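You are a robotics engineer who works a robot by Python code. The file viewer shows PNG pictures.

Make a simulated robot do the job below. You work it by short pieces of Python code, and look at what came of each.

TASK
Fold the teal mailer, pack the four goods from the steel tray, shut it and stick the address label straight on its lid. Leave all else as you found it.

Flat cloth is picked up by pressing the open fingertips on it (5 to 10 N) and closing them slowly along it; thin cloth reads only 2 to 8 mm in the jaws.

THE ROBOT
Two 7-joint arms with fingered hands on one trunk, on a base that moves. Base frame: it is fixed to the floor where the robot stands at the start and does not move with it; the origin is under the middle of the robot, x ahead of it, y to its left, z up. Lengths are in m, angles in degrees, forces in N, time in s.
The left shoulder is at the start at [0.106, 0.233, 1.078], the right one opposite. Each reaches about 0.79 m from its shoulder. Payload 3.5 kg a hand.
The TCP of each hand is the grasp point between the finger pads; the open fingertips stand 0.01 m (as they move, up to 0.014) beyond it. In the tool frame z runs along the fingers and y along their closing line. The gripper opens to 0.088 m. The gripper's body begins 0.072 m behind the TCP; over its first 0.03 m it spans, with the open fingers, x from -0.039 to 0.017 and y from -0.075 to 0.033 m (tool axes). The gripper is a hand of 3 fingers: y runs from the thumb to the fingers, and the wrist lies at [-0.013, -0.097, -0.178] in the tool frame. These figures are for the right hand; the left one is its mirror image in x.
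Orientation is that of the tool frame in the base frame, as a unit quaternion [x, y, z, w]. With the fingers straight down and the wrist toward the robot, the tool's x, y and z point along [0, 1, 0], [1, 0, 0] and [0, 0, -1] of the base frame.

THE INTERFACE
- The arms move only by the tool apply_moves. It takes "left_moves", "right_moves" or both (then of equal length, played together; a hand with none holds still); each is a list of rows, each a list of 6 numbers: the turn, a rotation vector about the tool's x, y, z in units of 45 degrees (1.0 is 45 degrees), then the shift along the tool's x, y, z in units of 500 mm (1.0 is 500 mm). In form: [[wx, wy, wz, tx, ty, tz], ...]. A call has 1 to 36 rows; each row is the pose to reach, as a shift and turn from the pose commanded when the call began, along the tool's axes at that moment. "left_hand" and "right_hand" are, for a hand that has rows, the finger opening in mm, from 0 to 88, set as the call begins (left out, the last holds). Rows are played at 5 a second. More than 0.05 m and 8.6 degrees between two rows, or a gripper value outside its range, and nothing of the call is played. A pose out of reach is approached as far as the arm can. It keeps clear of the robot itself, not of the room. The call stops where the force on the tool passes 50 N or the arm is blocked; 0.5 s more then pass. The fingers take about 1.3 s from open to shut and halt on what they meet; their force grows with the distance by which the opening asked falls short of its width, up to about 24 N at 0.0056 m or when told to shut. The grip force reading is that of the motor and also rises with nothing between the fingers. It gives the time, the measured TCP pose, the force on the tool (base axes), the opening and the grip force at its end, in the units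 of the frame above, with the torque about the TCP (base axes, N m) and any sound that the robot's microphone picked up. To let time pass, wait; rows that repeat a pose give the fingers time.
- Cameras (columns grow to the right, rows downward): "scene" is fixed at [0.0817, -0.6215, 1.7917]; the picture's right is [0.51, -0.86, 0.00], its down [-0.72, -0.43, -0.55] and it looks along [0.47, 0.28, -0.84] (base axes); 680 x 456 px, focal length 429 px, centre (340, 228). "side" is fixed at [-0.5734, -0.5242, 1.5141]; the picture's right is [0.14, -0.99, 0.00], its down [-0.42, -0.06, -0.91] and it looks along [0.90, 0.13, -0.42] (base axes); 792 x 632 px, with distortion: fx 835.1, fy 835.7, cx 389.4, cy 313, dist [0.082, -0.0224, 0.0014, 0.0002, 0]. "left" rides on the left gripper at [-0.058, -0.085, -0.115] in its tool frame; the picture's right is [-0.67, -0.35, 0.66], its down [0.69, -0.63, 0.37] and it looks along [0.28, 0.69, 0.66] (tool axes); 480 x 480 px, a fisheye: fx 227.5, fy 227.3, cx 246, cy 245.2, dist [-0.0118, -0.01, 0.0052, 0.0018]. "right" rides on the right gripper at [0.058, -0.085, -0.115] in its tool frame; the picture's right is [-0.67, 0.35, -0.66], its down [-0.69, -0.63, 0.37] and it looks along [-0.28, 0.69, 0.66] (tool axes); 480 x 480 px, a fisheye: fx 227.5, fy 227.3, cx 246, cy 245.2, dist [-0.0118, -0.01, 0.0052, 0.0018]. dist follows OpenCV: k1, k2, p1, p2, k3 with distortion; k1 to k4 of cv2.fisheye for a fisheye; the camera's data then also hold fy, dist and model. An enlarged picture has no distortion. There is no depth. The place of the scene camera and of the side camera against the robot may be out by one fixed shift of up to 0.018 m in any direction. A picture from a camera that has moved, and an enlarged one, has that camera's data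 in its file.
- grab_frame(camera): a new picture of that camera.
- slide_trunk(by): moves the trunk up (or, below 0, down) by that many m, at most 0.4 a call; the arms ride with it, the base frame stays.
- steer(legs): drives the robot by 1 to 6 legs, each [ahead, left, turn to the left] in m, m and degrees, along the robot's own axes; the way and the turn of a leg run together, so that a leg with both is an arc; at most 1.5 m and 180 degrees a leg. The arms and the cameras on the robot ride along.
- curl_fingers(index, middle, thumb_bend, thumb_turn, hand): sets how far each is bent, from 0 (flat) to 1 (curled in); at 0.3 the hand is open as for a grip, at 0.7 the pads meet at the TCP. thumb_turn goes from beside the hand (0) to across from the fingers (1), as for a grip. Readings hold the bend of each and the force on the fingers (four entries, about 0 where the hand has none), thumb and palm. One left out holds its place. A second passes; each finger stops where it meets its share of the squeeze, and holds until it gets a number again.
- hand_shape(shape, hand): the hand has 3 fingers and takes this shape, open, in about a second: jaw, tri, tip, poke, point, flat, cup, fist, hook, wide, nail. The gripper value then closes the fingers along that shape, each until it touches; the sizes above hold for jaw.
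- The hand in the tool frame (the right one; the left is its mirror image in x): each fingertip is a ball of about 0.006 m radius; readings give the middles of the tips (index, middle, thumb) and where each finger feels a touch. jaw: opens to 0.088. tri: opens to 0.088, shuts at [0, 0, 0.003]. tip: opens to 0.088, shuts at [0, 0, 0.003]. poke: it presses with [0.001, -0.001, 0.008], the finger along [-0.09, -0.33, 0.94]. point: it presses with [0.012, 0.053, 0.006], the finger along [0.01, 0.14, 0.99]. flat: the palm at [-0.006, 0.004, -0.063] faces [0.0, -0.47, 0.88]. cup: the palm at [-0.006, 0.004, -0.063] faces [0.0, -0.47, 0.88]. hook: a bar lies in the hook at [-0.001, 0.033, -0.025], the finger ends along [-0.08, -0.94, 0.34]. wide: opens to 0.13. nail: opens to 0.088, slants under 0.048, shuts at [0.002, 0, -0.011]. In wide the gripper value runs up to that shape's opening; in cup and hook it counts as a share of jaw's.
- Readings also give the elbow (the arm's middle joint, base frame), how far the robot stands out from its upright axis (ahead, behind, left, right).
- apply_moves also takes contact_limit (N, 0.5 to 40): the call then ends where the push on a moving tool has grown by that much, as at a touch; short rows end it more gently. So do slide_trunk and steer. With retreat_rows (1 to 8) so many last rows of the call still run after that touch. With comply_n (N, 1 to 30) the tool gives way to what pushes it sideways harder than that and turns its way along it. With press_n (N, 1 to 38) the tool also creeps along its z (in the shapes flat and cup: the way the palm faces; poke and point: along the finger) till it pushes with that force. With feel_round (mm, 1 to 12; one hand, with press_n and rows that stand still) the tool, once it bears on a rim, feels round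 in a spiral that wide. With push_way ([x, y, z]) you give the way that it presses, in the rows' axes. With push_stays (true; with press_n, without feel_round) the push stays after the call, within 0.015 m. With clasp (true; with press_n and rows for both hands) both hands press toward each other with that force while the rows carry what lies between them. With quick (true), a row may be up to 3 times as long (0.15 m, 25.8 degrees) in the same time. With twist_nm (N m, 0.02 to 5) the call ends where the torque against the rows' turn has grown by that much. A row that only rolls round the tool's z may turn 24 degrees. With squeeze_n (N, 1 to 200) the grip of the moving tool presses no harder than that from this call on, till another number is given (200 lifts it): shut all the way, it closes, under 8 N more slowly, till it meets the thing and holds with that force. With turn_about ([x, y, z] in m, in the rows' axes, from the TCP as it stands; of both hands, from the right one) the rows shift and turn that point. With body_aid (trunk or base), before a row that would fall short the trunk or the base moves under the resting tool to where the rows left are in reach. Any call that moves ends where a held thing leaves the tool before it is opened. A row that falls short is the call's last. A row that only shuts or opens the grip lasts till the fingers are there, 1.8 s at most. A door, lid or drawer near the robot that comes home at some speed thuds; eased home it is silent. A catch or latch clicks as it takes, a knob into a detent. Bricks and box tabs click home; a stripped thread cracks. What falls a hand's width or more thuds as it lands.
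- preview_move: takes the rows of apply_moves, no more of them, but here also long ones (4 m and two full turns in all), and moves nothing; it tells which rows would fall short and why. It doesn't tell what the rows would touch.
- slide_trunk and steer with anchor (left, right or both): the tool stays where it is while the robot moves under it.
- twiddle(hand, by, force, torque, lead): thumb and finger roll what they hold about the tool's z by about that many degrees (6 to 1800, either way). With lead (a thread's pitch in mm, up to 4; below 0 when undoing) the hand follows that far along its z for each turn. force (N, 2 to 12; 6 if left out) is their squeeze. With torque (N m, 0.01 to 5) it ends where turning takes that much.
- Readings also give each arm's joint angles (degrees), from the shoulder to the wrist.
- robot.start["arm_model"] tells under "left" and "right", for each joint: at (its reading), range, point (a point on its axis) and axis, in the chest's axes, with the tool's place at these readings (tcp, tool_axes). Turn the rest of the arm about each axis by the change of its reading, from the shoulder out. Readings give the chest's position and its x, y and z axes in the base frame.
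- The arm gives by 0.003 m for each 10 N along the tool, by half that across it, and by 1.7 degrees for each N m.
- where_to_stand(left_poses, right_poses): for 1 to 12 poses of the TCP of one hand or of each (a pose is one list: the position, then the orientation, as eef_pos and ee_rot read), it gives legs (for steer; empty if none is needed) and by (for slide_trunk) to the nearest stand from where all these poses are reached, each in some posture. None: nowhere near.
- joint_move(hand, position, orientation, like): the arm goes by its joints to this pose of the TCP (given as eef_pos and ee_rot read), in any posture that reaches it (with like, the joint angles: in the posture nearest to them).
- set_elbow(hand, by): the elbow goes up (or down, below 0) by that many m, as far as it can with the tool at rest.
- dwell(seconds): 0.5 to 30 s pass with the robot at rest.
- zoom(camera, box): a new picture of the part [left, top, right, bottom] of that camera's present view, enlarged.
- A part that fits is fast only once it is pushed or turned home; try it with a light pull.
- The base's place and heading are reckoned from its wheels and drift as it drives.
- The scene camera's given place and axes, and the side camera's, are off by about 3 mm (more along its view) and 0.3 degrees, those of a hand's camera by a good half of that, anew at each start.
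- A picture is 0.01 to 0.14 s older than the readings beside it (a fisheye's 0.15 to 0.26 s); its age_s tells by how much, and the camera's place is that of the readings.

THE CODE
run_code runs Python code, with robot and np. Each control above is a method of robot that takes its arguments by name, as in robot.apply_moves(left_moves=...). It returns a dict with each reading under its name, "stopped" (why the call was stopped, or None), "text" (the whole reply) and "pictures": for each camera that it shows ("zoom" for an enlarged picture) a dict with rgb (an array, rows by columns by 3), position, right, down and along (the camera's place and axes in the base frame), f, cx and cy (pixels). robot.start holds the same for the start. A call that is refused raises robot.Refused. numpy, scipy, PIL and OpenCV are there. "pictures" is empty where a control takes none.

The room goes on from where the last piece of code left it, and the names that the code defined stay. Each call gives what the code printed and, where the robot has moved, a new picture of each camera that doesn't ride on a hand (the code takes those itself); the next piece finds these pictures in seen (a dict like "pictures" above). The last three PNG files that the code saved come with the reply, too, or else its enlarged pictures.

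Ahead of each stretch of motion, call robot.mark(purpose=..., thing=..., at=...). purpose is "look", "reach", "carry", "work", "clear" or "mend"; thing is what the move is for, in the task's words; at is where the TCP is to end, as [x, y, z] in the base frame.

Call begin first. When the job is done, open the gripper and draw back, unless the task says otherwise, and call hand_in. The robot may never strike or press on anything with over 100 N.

Request:
begin()

```text
The code runs in /workdir/runs/start0.
time: 0.0
left_eef_pos: [0.5361, 0.1024, 1.0586]
left_ee_rot: [0.707, 0.707, 0.0, -0.001]
left_force: [-0.2, 0.3, -1.3]
left_ft_torque: [-0.03, 0.01, 0.02]
left_gripper_width: 0.0878
left_grip_force: 0.1
left_shape: jaw
left_bend: [0.3, 0.3, 0.3, 0.97]
left_finger forces: [0.0, 0.0, 0.1, 0.0, 0.0, 0.1]
left_fingertips: [[-0.0054, 0.0491, 0.0023], [0.0095, 0.0497, 0.0026], [-0.0003, -0.0497, 0.0008]]
left_joint angles: [107.0, 58.4, -57.1, 110.0, 113.3, -118.5, 112.8]
left_elbow: [0.3595, 0.3796, 1.1513]
right_eef_pos: [0.4383, -0.35, 1.1433]
right_ee_rot: [0.707, 0.707, 0.0, 0.0]
right_force: [-0.4, -0.5, 0.1]
right_ft_torque: [-0.02, 0.0, 0.01]
right_gripper_width: 0.0875
right_grip_force: 0.0
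right_shape: jaw
right_bend: [0.3, 0.3, 0.3, 0.97]
right_finger forces: [0.1, 0.0, 0.1, 0.0, 0.1, 0.0]
right_fingertips: [[0.0048, 0.0488, 0.0018], [-0.0092, 0.0502, 0.0027], [0.0001, -0.051, 0.0007]]
right_joint angles: [72.8, 105.4, -14.5, 113.8, 137.0, -111.8, 75.0]
right_elbow: [0.1518, -0.5165, 1.165]
trunk travel left (down, up): [-0.15, 0.305]
robot x, y, heading: [0.0005, 0.0036, -0.2]
stands out: [0.6, 0.25, 0.444, 0.588]
chest position: [0.0466, -0.0013, 1.0681]
chest axes: [[0.9694, 0.0002, -0.2453], [0.0, 1.0, 0.0009], [0.2453, -0.0008, 0.9694]]
at 0 s; pictures: scene, side
```

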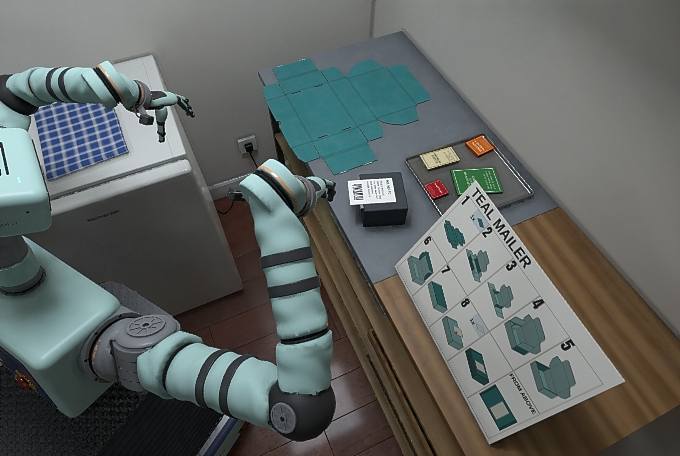

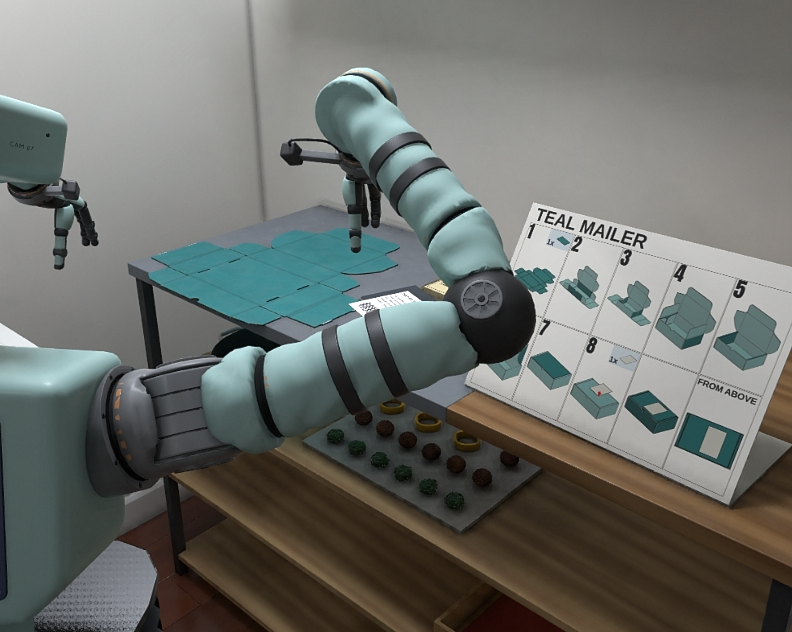

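```python
from PIL import Image
import json
def sv(p,name,scale=1):
    im=Image.fromarray(p['rgb'])
    if scale!=1: im=im.resize((int(im.width*scale),int(im.height*scale)),Image.LANCZOS)
    im.save(name)
print(robot.start.keys())
for k,v in robot.start['pictures'].items():
    print(k,{a:b for a,b in v.items() if a!='rgb'})
print(json.dumps(robot.start['arm_model']))
z=robot.zoom(camera='side',box=[460,190,792,520]); sv(z['pictures']['zoom'],'a.png')
print(z['text'], z['pictures']['zoom']['rgb'].shape)
z=robot.zoom(camera='scene',box=[385,170,635,450]); sv(z['pictures']['zoom'],'b.png')
z=robot.zoom(camera='scene',box=[250,40,440,185]); sv(z['pictures']['zoom'],'c.png')
```

```text
dict_keys(['stopped', 'text', 'time', 'left_eef_pos', 'left_ee_rot', 'left_force', 'left_ft_torque', 'left_gripper_width', 'left_grip_force', 'left_shape', 'left_bend', 'left_finger forces', 'left_fingertips', 'left_joint angles', 'left_elbow', 'right_eef_pos', 'right_ee_rot', 'right_force', 'right_ft_torque', 'right_gripper_width', 'right_grip_force', 'right_shape', 'right_bend', 'right_finger forces', 'right_fingertips', 'right_joint angles', 'right_elbow', 'trunk travel left (down, up)', 'robot x, y, heading', 'stands out', 'chest position', 'chest axes', 'pictures', 'arm_model'])
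scene {'position': array([ 0.0817, -0.6215,  1.7917]), 'right': array([ 0.5123, -0.8588,  0.    ]), 'down': array([-0.718 , -0.4283, -0.5487]), 'along': array([ 0.4712,  0.2811, -0.8361]), 'f': 429.0, 'cx': 340.0, 'cy': 228.0, 'age_s': 0.034}
right {'position': array([ 0.3538, -0.2923,  1.258 ]), 'right': array([ 0.3496, -0.6696,  0.6553]), 'down': array([-0.6291, -0.6861, -0.3653]), 'along': array([ 0.6942, -0.2845, -0.6611]), 'f': 227.5, 'cx': 246.0, 'cy': 245.2, 'fy': 227.3, 'dist': array([-0.0118, -0.01  ,  0.0052,  0.0018]), 'model': 'fisheye', 'age_s': 0.192}
left {'position': array([0.4494, 0.0444, 1.1749]), 'right': array([-0.35  , -0.6696, -0.655 ]), 'down': array([-0.6309,  0.6855, -0.3636]), 'along': array([ 0.6924,  0.286 , -0.6623]), 'f': 227.5, 'cx': 246.0, 'cy': 245.2, 'fy': 227.3, 'dist': array([-0.0118, -0.01  ,  0.0052,  0.0018]), 'model': 'fisheye', 'age_s': 0.241}
side {'position': array([-0.5734, -0.5242,  1.5141]), 'right': array([ 0.1381, -0.9904,  0.    ]), 'down': array([-0.4172, -0.0582, -0.907 ]), 'along': array([ 0.8983,  0.1253, -0.4212]), 'f': 835.1, 'cx': 389.4, 'cy': 313.0, 'fy': 835.7, 'dist': array([ 0.082 , -0.0224,  0.0014,  0.0002,  0.    ]), 'model': 'radial', 'age_s': 0.027}
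{"left": {"at": [107.0, 58.4, -57.1, 110.03, 113.29, -118.5, 112.78], "range": [[-66.0, 170.0], [-23.0, 147.0], [-147.0, 147.0], [2.0, 144.0], [-164.0, 164.0], [-164.0, 164.0], [-172.0, 172.0]], "point": [[0.036, 0.1739, 0.0004], [0.0549, 0.2337, 0.025], [0.1198, 0.2847, 0.0617], [0.2818, 0.3805, 0.161], [0.3141, 0.3011, 0.2039], [0.3336, 0.1166, 0.262], [0.3765, 0.1165, 0.2276]], "axis": [[0.0009, -0.9556, -0.2947], [-0.2958, -0.2818, 0.9128], [-0.7181, -0.5646, -0.407], [0.5905, -0.1848, -0.7856], [-0.1002, 0.9491, -0.2986], [-0.8892, 0.3352, -0.3115], [-0.781, 0.0007, 0.6245]], "slides": [false, false, false, false, false, false, false], "tcp": [0.4715, 0.1037, 0.1137], "tool_axes": [[0.0002, 1.0, -0.0008], [0.9688, 0.0, 0.2479], [0.2479, -0.0009, -0.9688]]}, "right": {"at": [72.83, 105.42, -14.53, 113.83, 137.03, -111.76, 75.0], "range": [[-66.0, 170.0], [-23.0, 147.0], [-147.0, 147.0], [2.0, 144.0], [-164.0, 164.0], [-164.0, 164.0], [-172.0, 172.0]], "point": [[0.0359, -0.1721, 0.0006], [0.0549, -0.2353, 0.0142], [0.0574, -0.3218, 0.0402], [0.0784, -0.5161, 0.1242], [0.128, -0.4813, 0.1987], [0.2186, -0.36, 0.3205], [0.2616, -0.36, 0.2861]], "axis": [[-0.0013, -0.9551, 0.2963], [-0.292, -0.2831, -0.9136], [0.0282, -0.9573, 0.2876], [-0.8522, 0.1273, 0.5075], [0.4665, 0.6241, 0.6268], [0.9131, -0.2236, 0.341], [0.7809, -0.0008, -0.6247]], "slides": [false, false, false, false, false, false, false], "tcp": [0.3565, -0.3475, 0.1722], "tool_axes": [[-0.0001, 1.0, -0.0014], [0.9689, 0.0005, 0.2477], [0.2477, -0.0014, -0.9688]]}}
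1.93 times; it has an f, cx and cy of its own (632, 792, 3)
at 0 s; pictures: a.png, b.png, c.png
```

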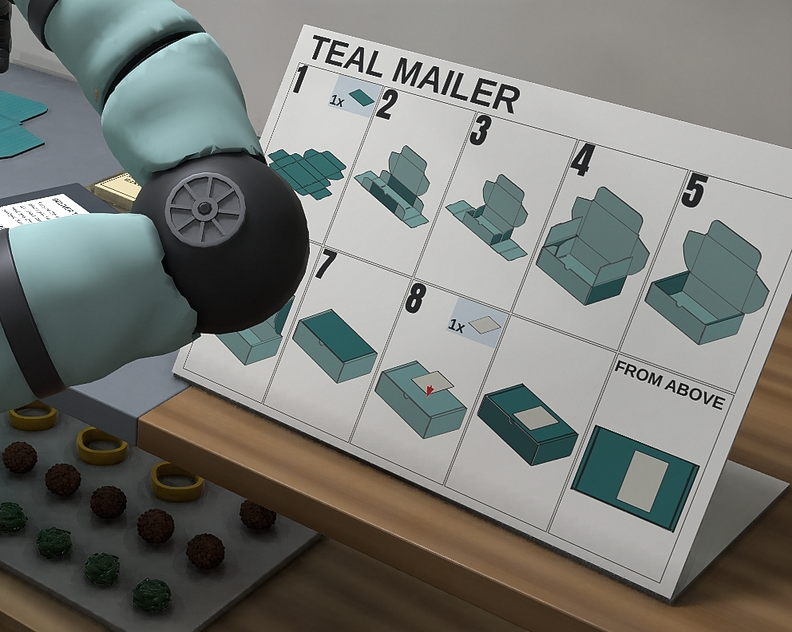

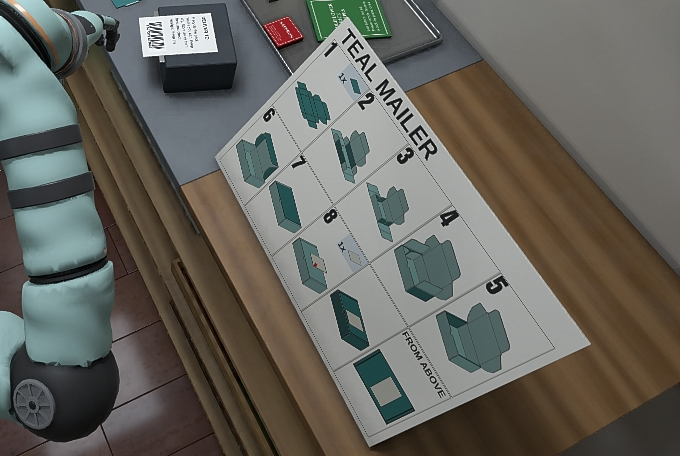

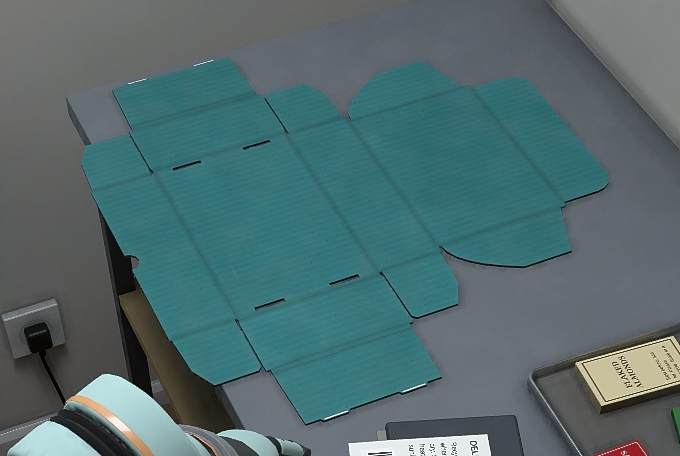

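```python
z=robot.zoom(camera='side',box=[500,225,665,345]); sv(z['pictures']['zoom'],'a.png',1.4)
z=robot.zoom(camera='side',box=[645,265,792,385]); sv(z['pictures']['zoom'],'b.png',1.4)
z=robot.zoom(camera='side',box=[475,330,640,440]); sv(z['pictures']['zoom'],'c.png',1.4)
```

```text
at 0 s; pictures: a.png, b.png, c.png
```

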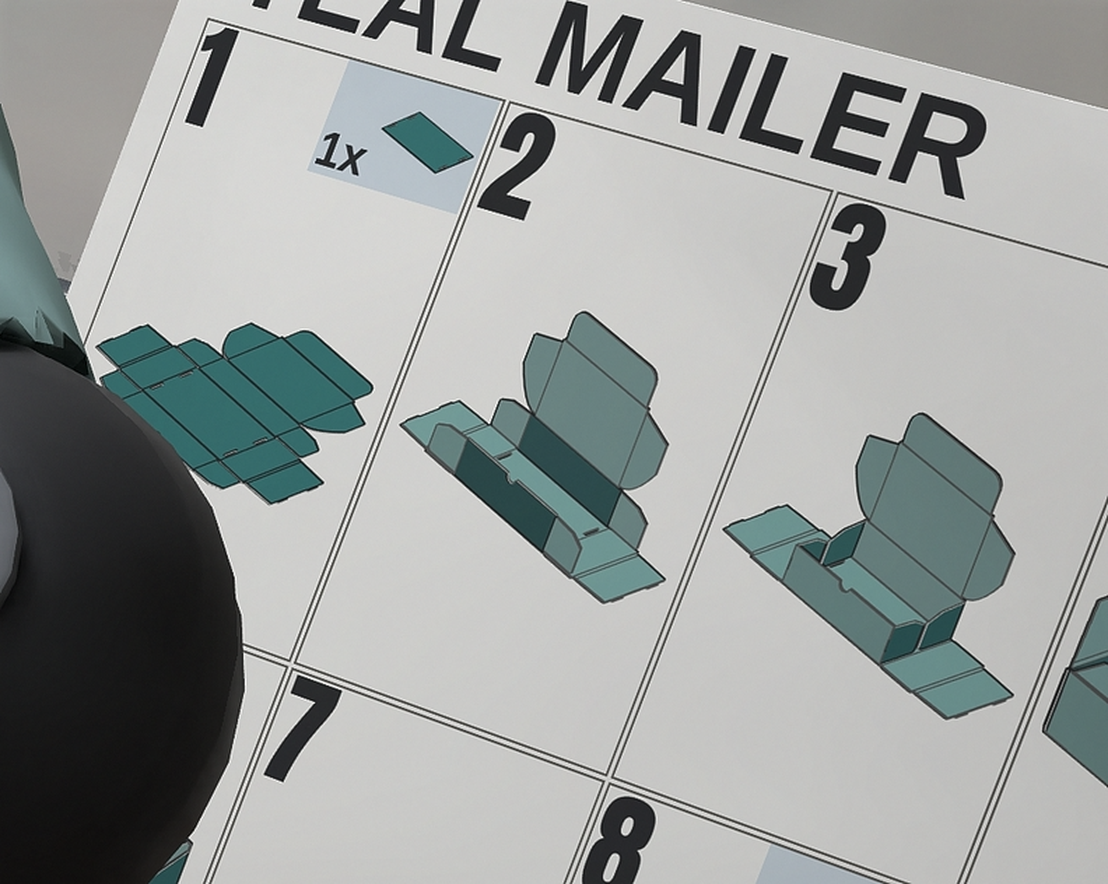

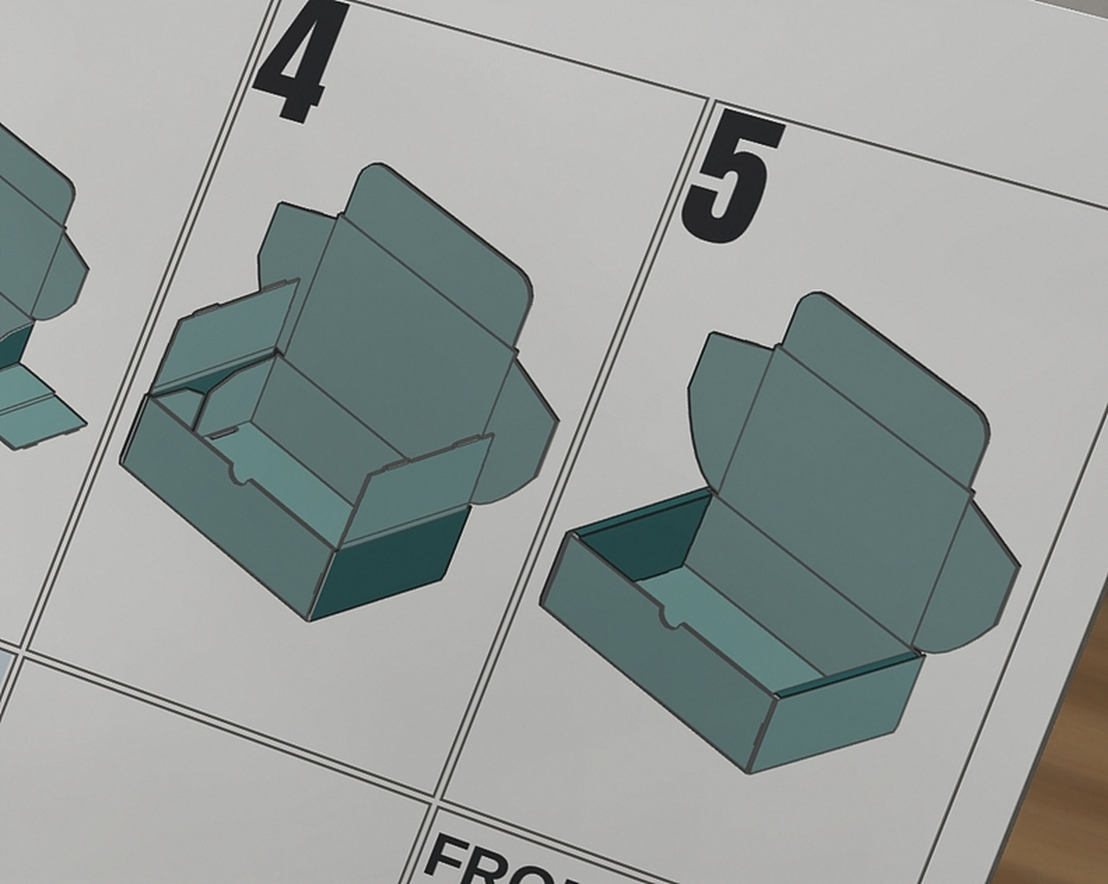

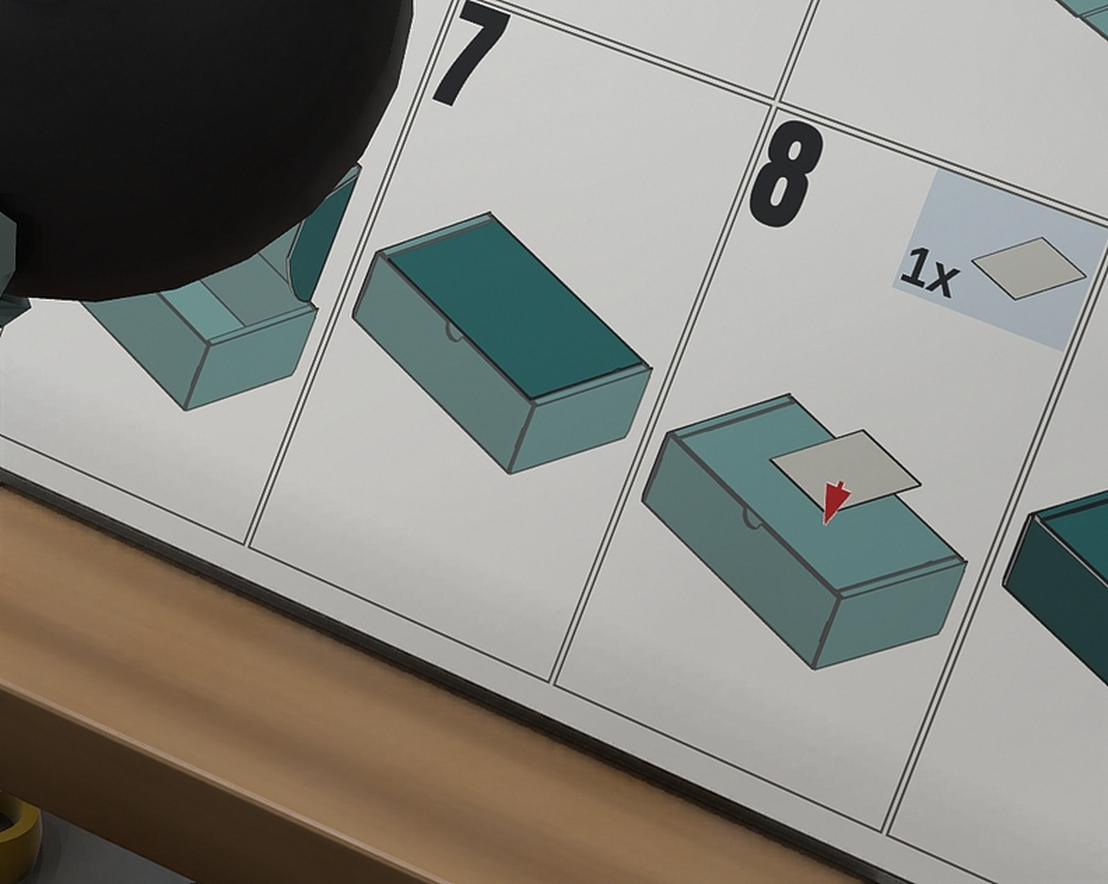

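```python
z=robot.zoom(camera='side',box=[610,370,770,480]); sv(z['pictures']['zoom'],'a.png',1.2)
sv(robot.start['pictures']['left'],'b.png',2)
sv(robot.start['pictures']['right'],'c.png',2)
```

```text
at 0 s; pictures: a.png, b.png, c.png
```

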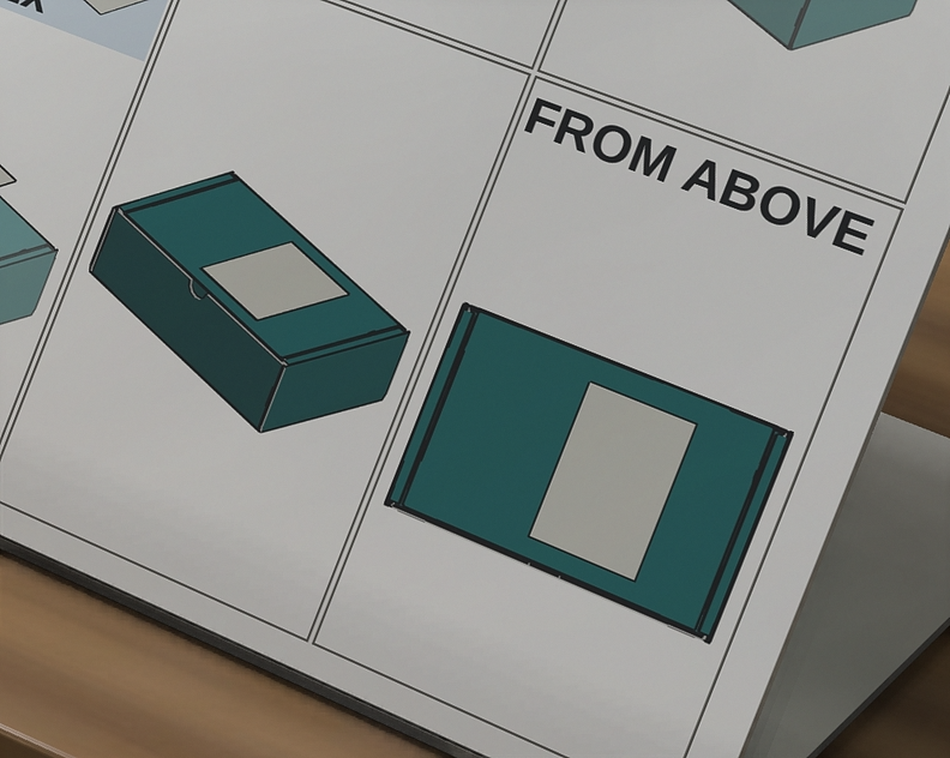

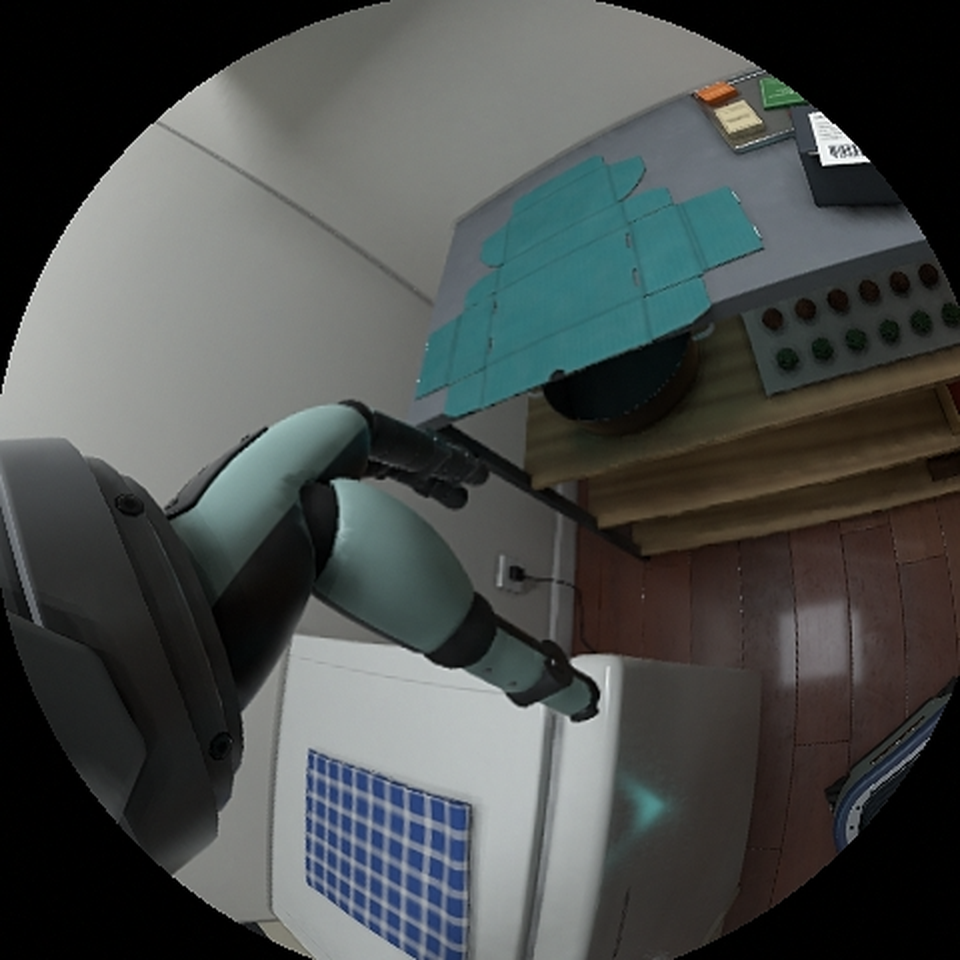

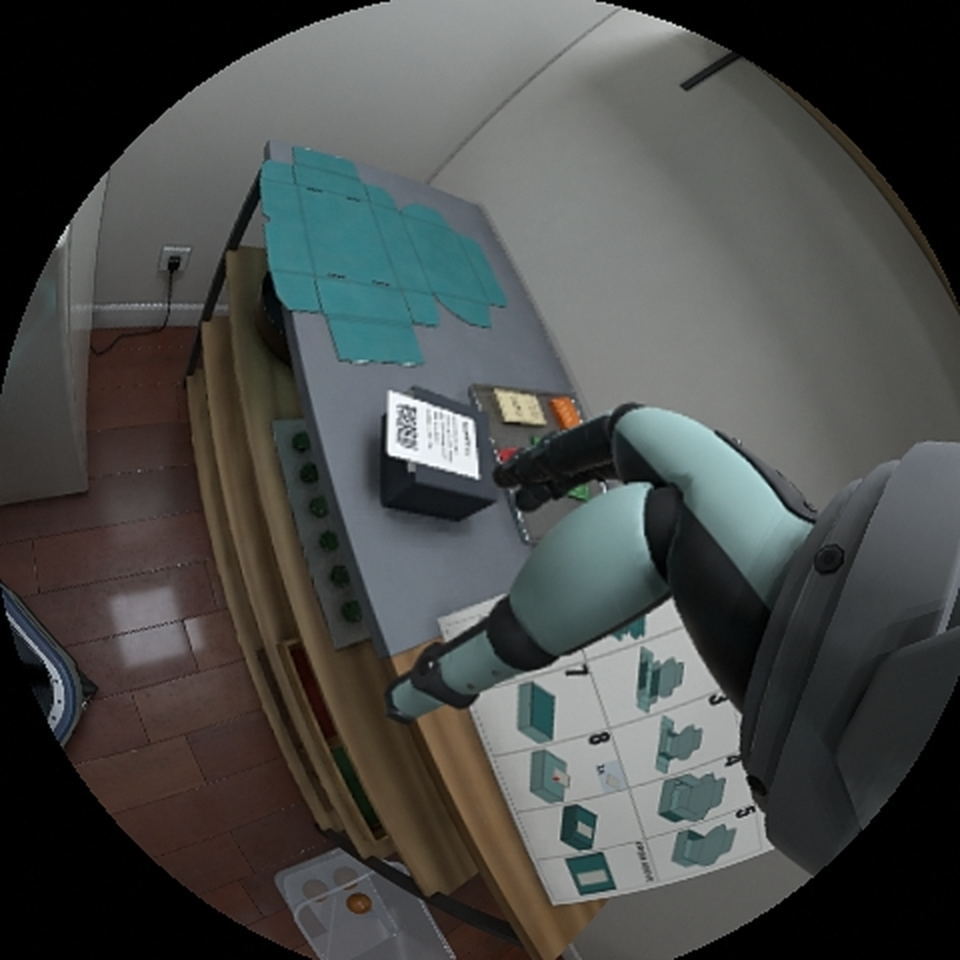

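```python
import cv2
from scipy.spatial.transform import Rotation as Rot
from scipy.optimize import least_squares
np.set_printoptions(precision=4,suppress=True,linewidth=160)
def ray(p,u,v):
    fx=p['f']; fy=p.get('fy',fx); K=np.array([[fx,0,p['cx']],[0,fy,p['cy']],[0,0,1.]])
    pt=np.array([[[u,v]]],float)
    m=p.get('model')
    if m=='fisheye':
        x=(u-p['cx'])/fx;y=(v-p['cy'])/fy; td=np.hypot(x,y); th=td; k=p['dist']
        for i in range(20):
            th=td/(1+k[0]*th**2+k[1]*th**4+k[2]*th**6+k[3]*th**8)
        d=np.array([np.sin(th)*x/td,np.sin(th)*y/td,np.cos(th)])
    elif m=='radial':
        q=cv2.undistortPoints(pt,K,np.array(p['dist']))[0,0]; d=np.array([q[0],q[1],1])
    else: d=np.array([(u-p['cx'])/fx,(v-p['cy'])/fy,1])
    w=d[0]*p['right']+d[1]*p['down']+d[2]*p['along']
    return np.array(p['position']),w/np.linalg.norm(w)
def proj(p,X):
    X=np.atleast_2d(np.array(X,float))-p['position']
    c=np.stack([X@p['right'],X@p['down'],X@p['along']],1)
    fx=p['f']; fy=p.get('fy',fx); m=p.get('model')
    if m=='fisheye':
        r=np.hypot(c[:,0],c[:,1]); th=np.arctan2(r,c[:,2]); k=p['dist']
        td=th*(1+k[0]*th**2+k[1]*th**4+k[2]*th**6+k[3]*th**8)
        x=td*c[:,0]/r;y=td*c[:,1]/r
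    else:
        x=c[:,0]/c[:,2];y=c[:,1]/c[:,2]
        if m=='radial':
            k1,k2,p1,p2,k3=p['dist']; r2=x*x+y*y; s=1+k1*r2+k2*r2*r2+k3*r2**3
            x,y=x*s+2*p1*x*y+p2*(r2+2*x*x), y*s+p1*(r2+2*y*y)+2*p2*x*y
    return np.stack([x*fx+p['cx'],y*fy+p['cy']],1)
def onz(p,u,v,z):
    o,d=ray(p,u,v); return o+d*(z-o[2])/d[2]
def tri(obs):
    A=np.zeros((3,3));b=np.zeros(3);R=[]
    for p,u,v in obs:
        o,d=ray(p,u,v);M=np.eye(3)-np.outer(d,d);A+=M;b+=M@o;R.append((o,M))
    X=np.linalg.solve(A,b)
    return X,[round(float(np.linalg.norm(M@(X-o))),4) for o,M in R]
def zm(cam,box):
    return robot.zoom(camera=cam,box=[int(b) for b in box])['pictures']['zoom']
Zsc=zm('scene',[255,45,440,180]); sv(Zsc,'a.png',2)
Zsd=zm('side',[120,195,420,345]); sv(Zsd,'b.png',2)
Zl=zm('left',[195,60,395,230]); sv(Zl,'c.png',2)
print({a:b for a,b in Zl.items() if a!='rgb'},Zl['rgb'].shape)
```

```text
{'position': array([0.4494, 0.0444, 1.1749]), 'right': array([-0.35  , -0.6696, -0.655 ]), 'down': array([-0.6309,  0.6855, -0.3636]), 'along': array([ 0.6924,  0.286 , -0.6623]), 'f': 336.2, 'cx': 102.3, 'cy': 486.2, 'age_s': 0.241} (480, 480, 3)
at 0 s; pictures: a.png, b.png, c.png
```

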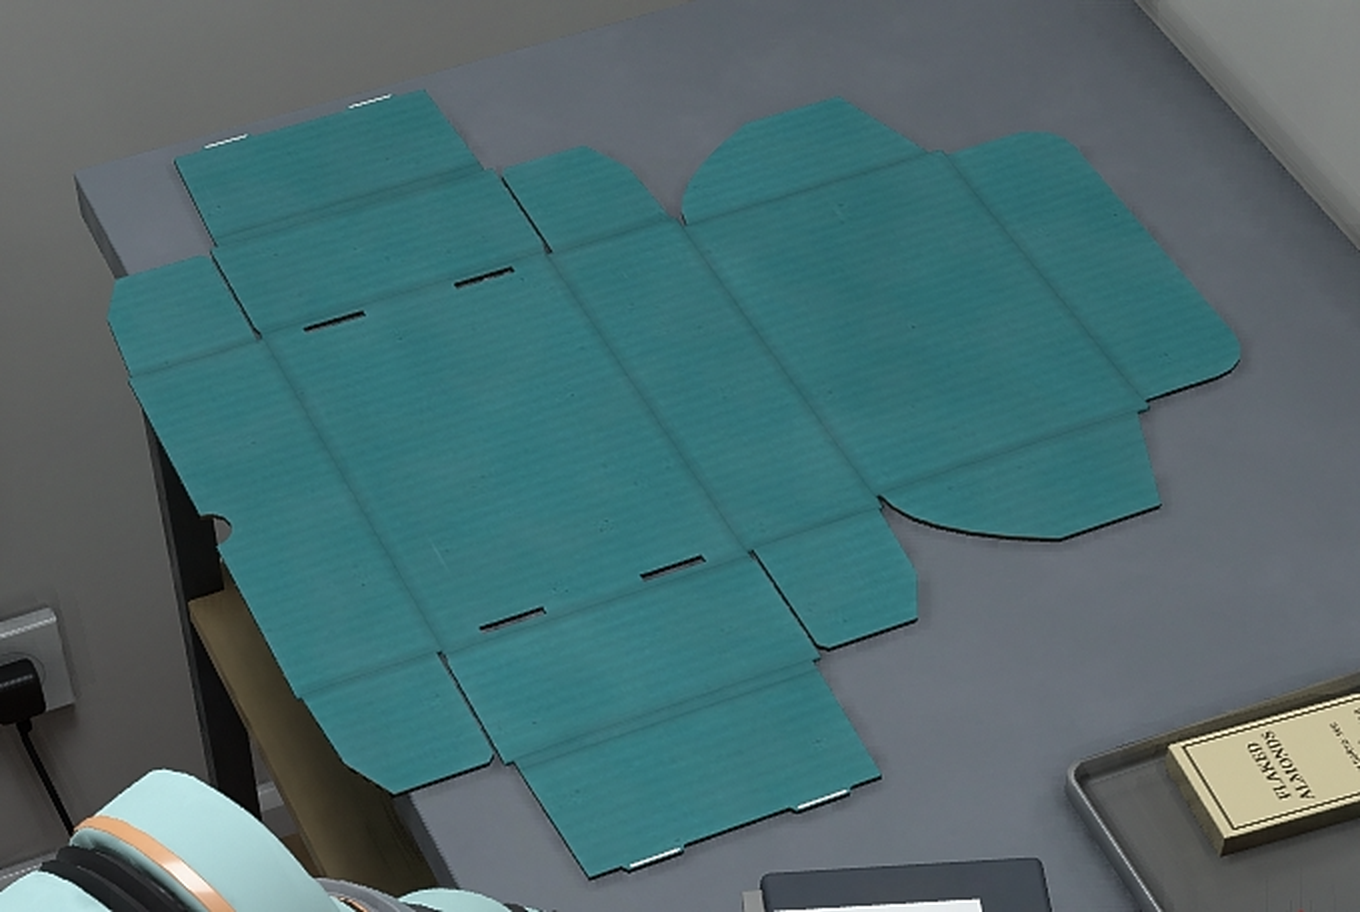

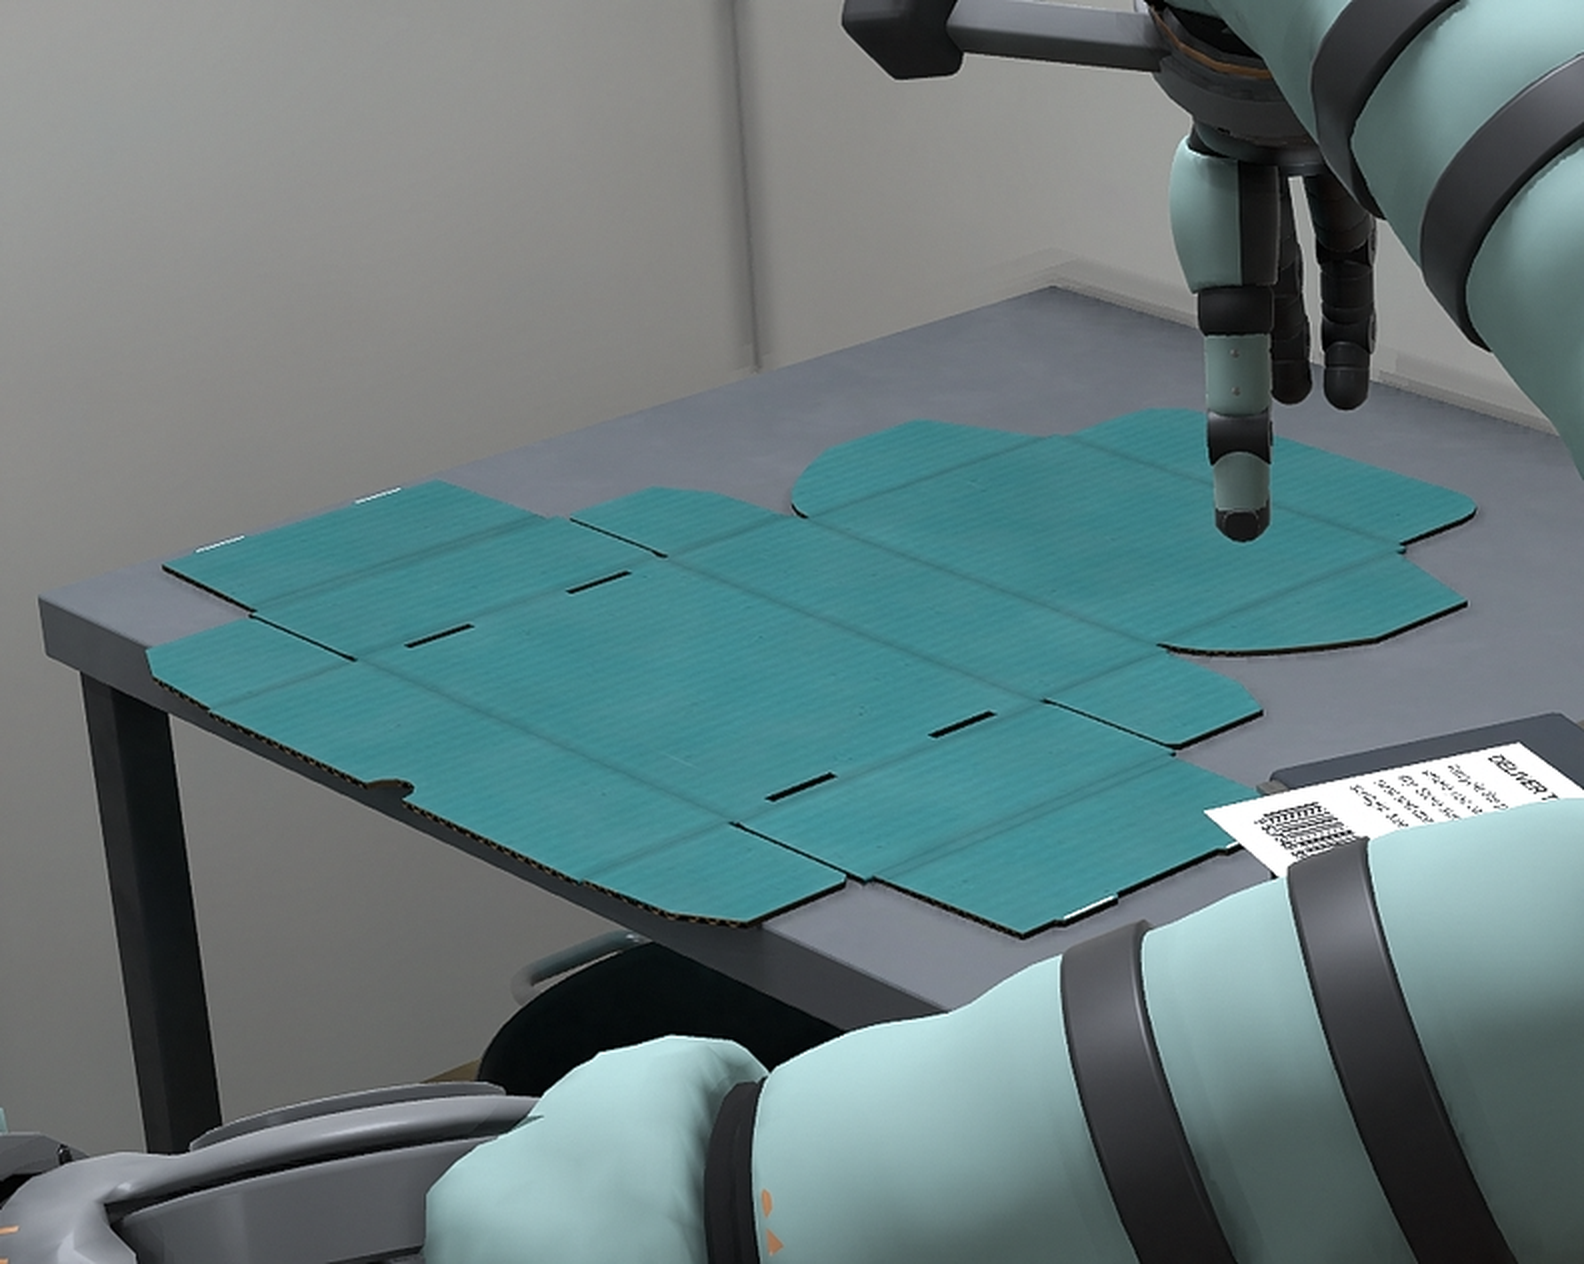

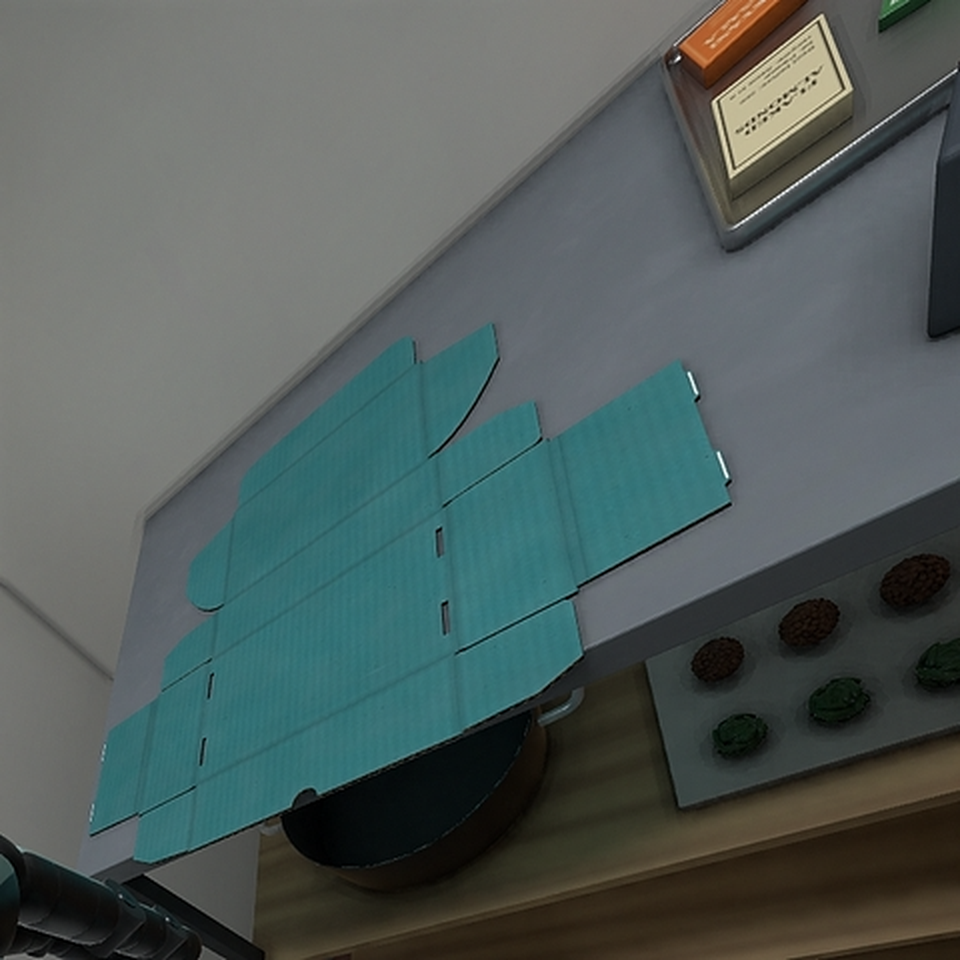

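```python
Zr=zm('right',[120,65,270,195]); sv(Zr,'a.png',2.5)
Zr2=zm('right',[170,175,320,295]); sv(Zr2,'b.png',2.5)
Zs2=zm('scene',[335,125,545,240]); sv(Zs2,'c.png',2)
def h(p,u,v,s=2): return (p,(u+.5)/s-.5,(v+.5)/s-.5)
pts={'R_in_front':[(590,877),(1023,934),(731,503)],
'R_in_back':[(881,776),None,(682,361)],
'L_in_front':[(175,158),(163,567),(90,835)],
'L_in_back':[(424,90),(437,481),None],
'baseFR':[(441,653),(733,823),(456,653)],
'baseBR':[(750,551),(1043,700),(442,507)],
'baseFL':[(261,337),(356,659),(196,790)],
'baseBL':[(550,251),(667,555),(212,659)],
'lidR_hinge':[(879,496),(1160,645),(430,457)],
'flapR_tip':[(1161,504),(1467,602),(494,323)],
'tableFL':[(75,176),(39,597),None]}
for k,v in pts.items():
    obs=[h(p,*q) for p,q in zip([Zsc,Zsd,Zl],v) if q]
    print(k,tri(obs),tri(obs[:2])[0] if v[1] else None)
```

```text
R_in_front (array([ 0.7495, -0.203 ,  0.8583]), [0.0039, 0.0007, 0.0033]) [ 0.7564 -0.2006  0.8547]
R_in_back (array([ 0.8613, -0.281 ,  0.8582]), [0.0043, 0.0043]) None
L_in_front (array([1.0537, 0.2265, 0.8526]), [0.0055, 0.0016, 0.0053]) [1.0622 0.2336 0.8491]
L_in_back (array([1.174 , 0.1541, 0.8503]), [0.0019, 0.0019]) [1.174  0.1541 0.8503]
baseFR (array([ 0.8261, -0.0802,  0.8581]), [0.0043, 0.0011, 0.0033]) [ 0.834  -0.0762  0.8538]
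baseBR (array([ 0.9525, -0.1658,  0.8577]), [0.004, 0.0008, 0.0033]) [ 0.9606 -0.1625  0.8539]
baseFL (array([0.9614, 0.1104, 0.854 ]), [0.0051, 0.0004, 0.0055]) [0.9683 0.1148 0.8523]
baseBL (array([1.0837, 0.021 , 0.8572]), [0.0055, 0.0011, 0.0049]) [1.0943 0.0269 0.853 ]
lidR_hinge (array([ 1.0132, -0.1996,  0.858 ]), [0.0046, 0.0011, 0.0038]) [ 1.0237 -0.1958  0.8531]
flapR_tip (array([ 1.0753, -0.3132,  0.8574]), [0.0047, 0.0007, 0.0044]) [ 1.0866 -0.3102  0.8527]
tableFL (array([1.0262, 0.2716, 0.8473]), [0.0016, 0.0016]) [1.0262 0.2716 0.8473]
at 0 s; pictures: a.png, b.png, c.png
```

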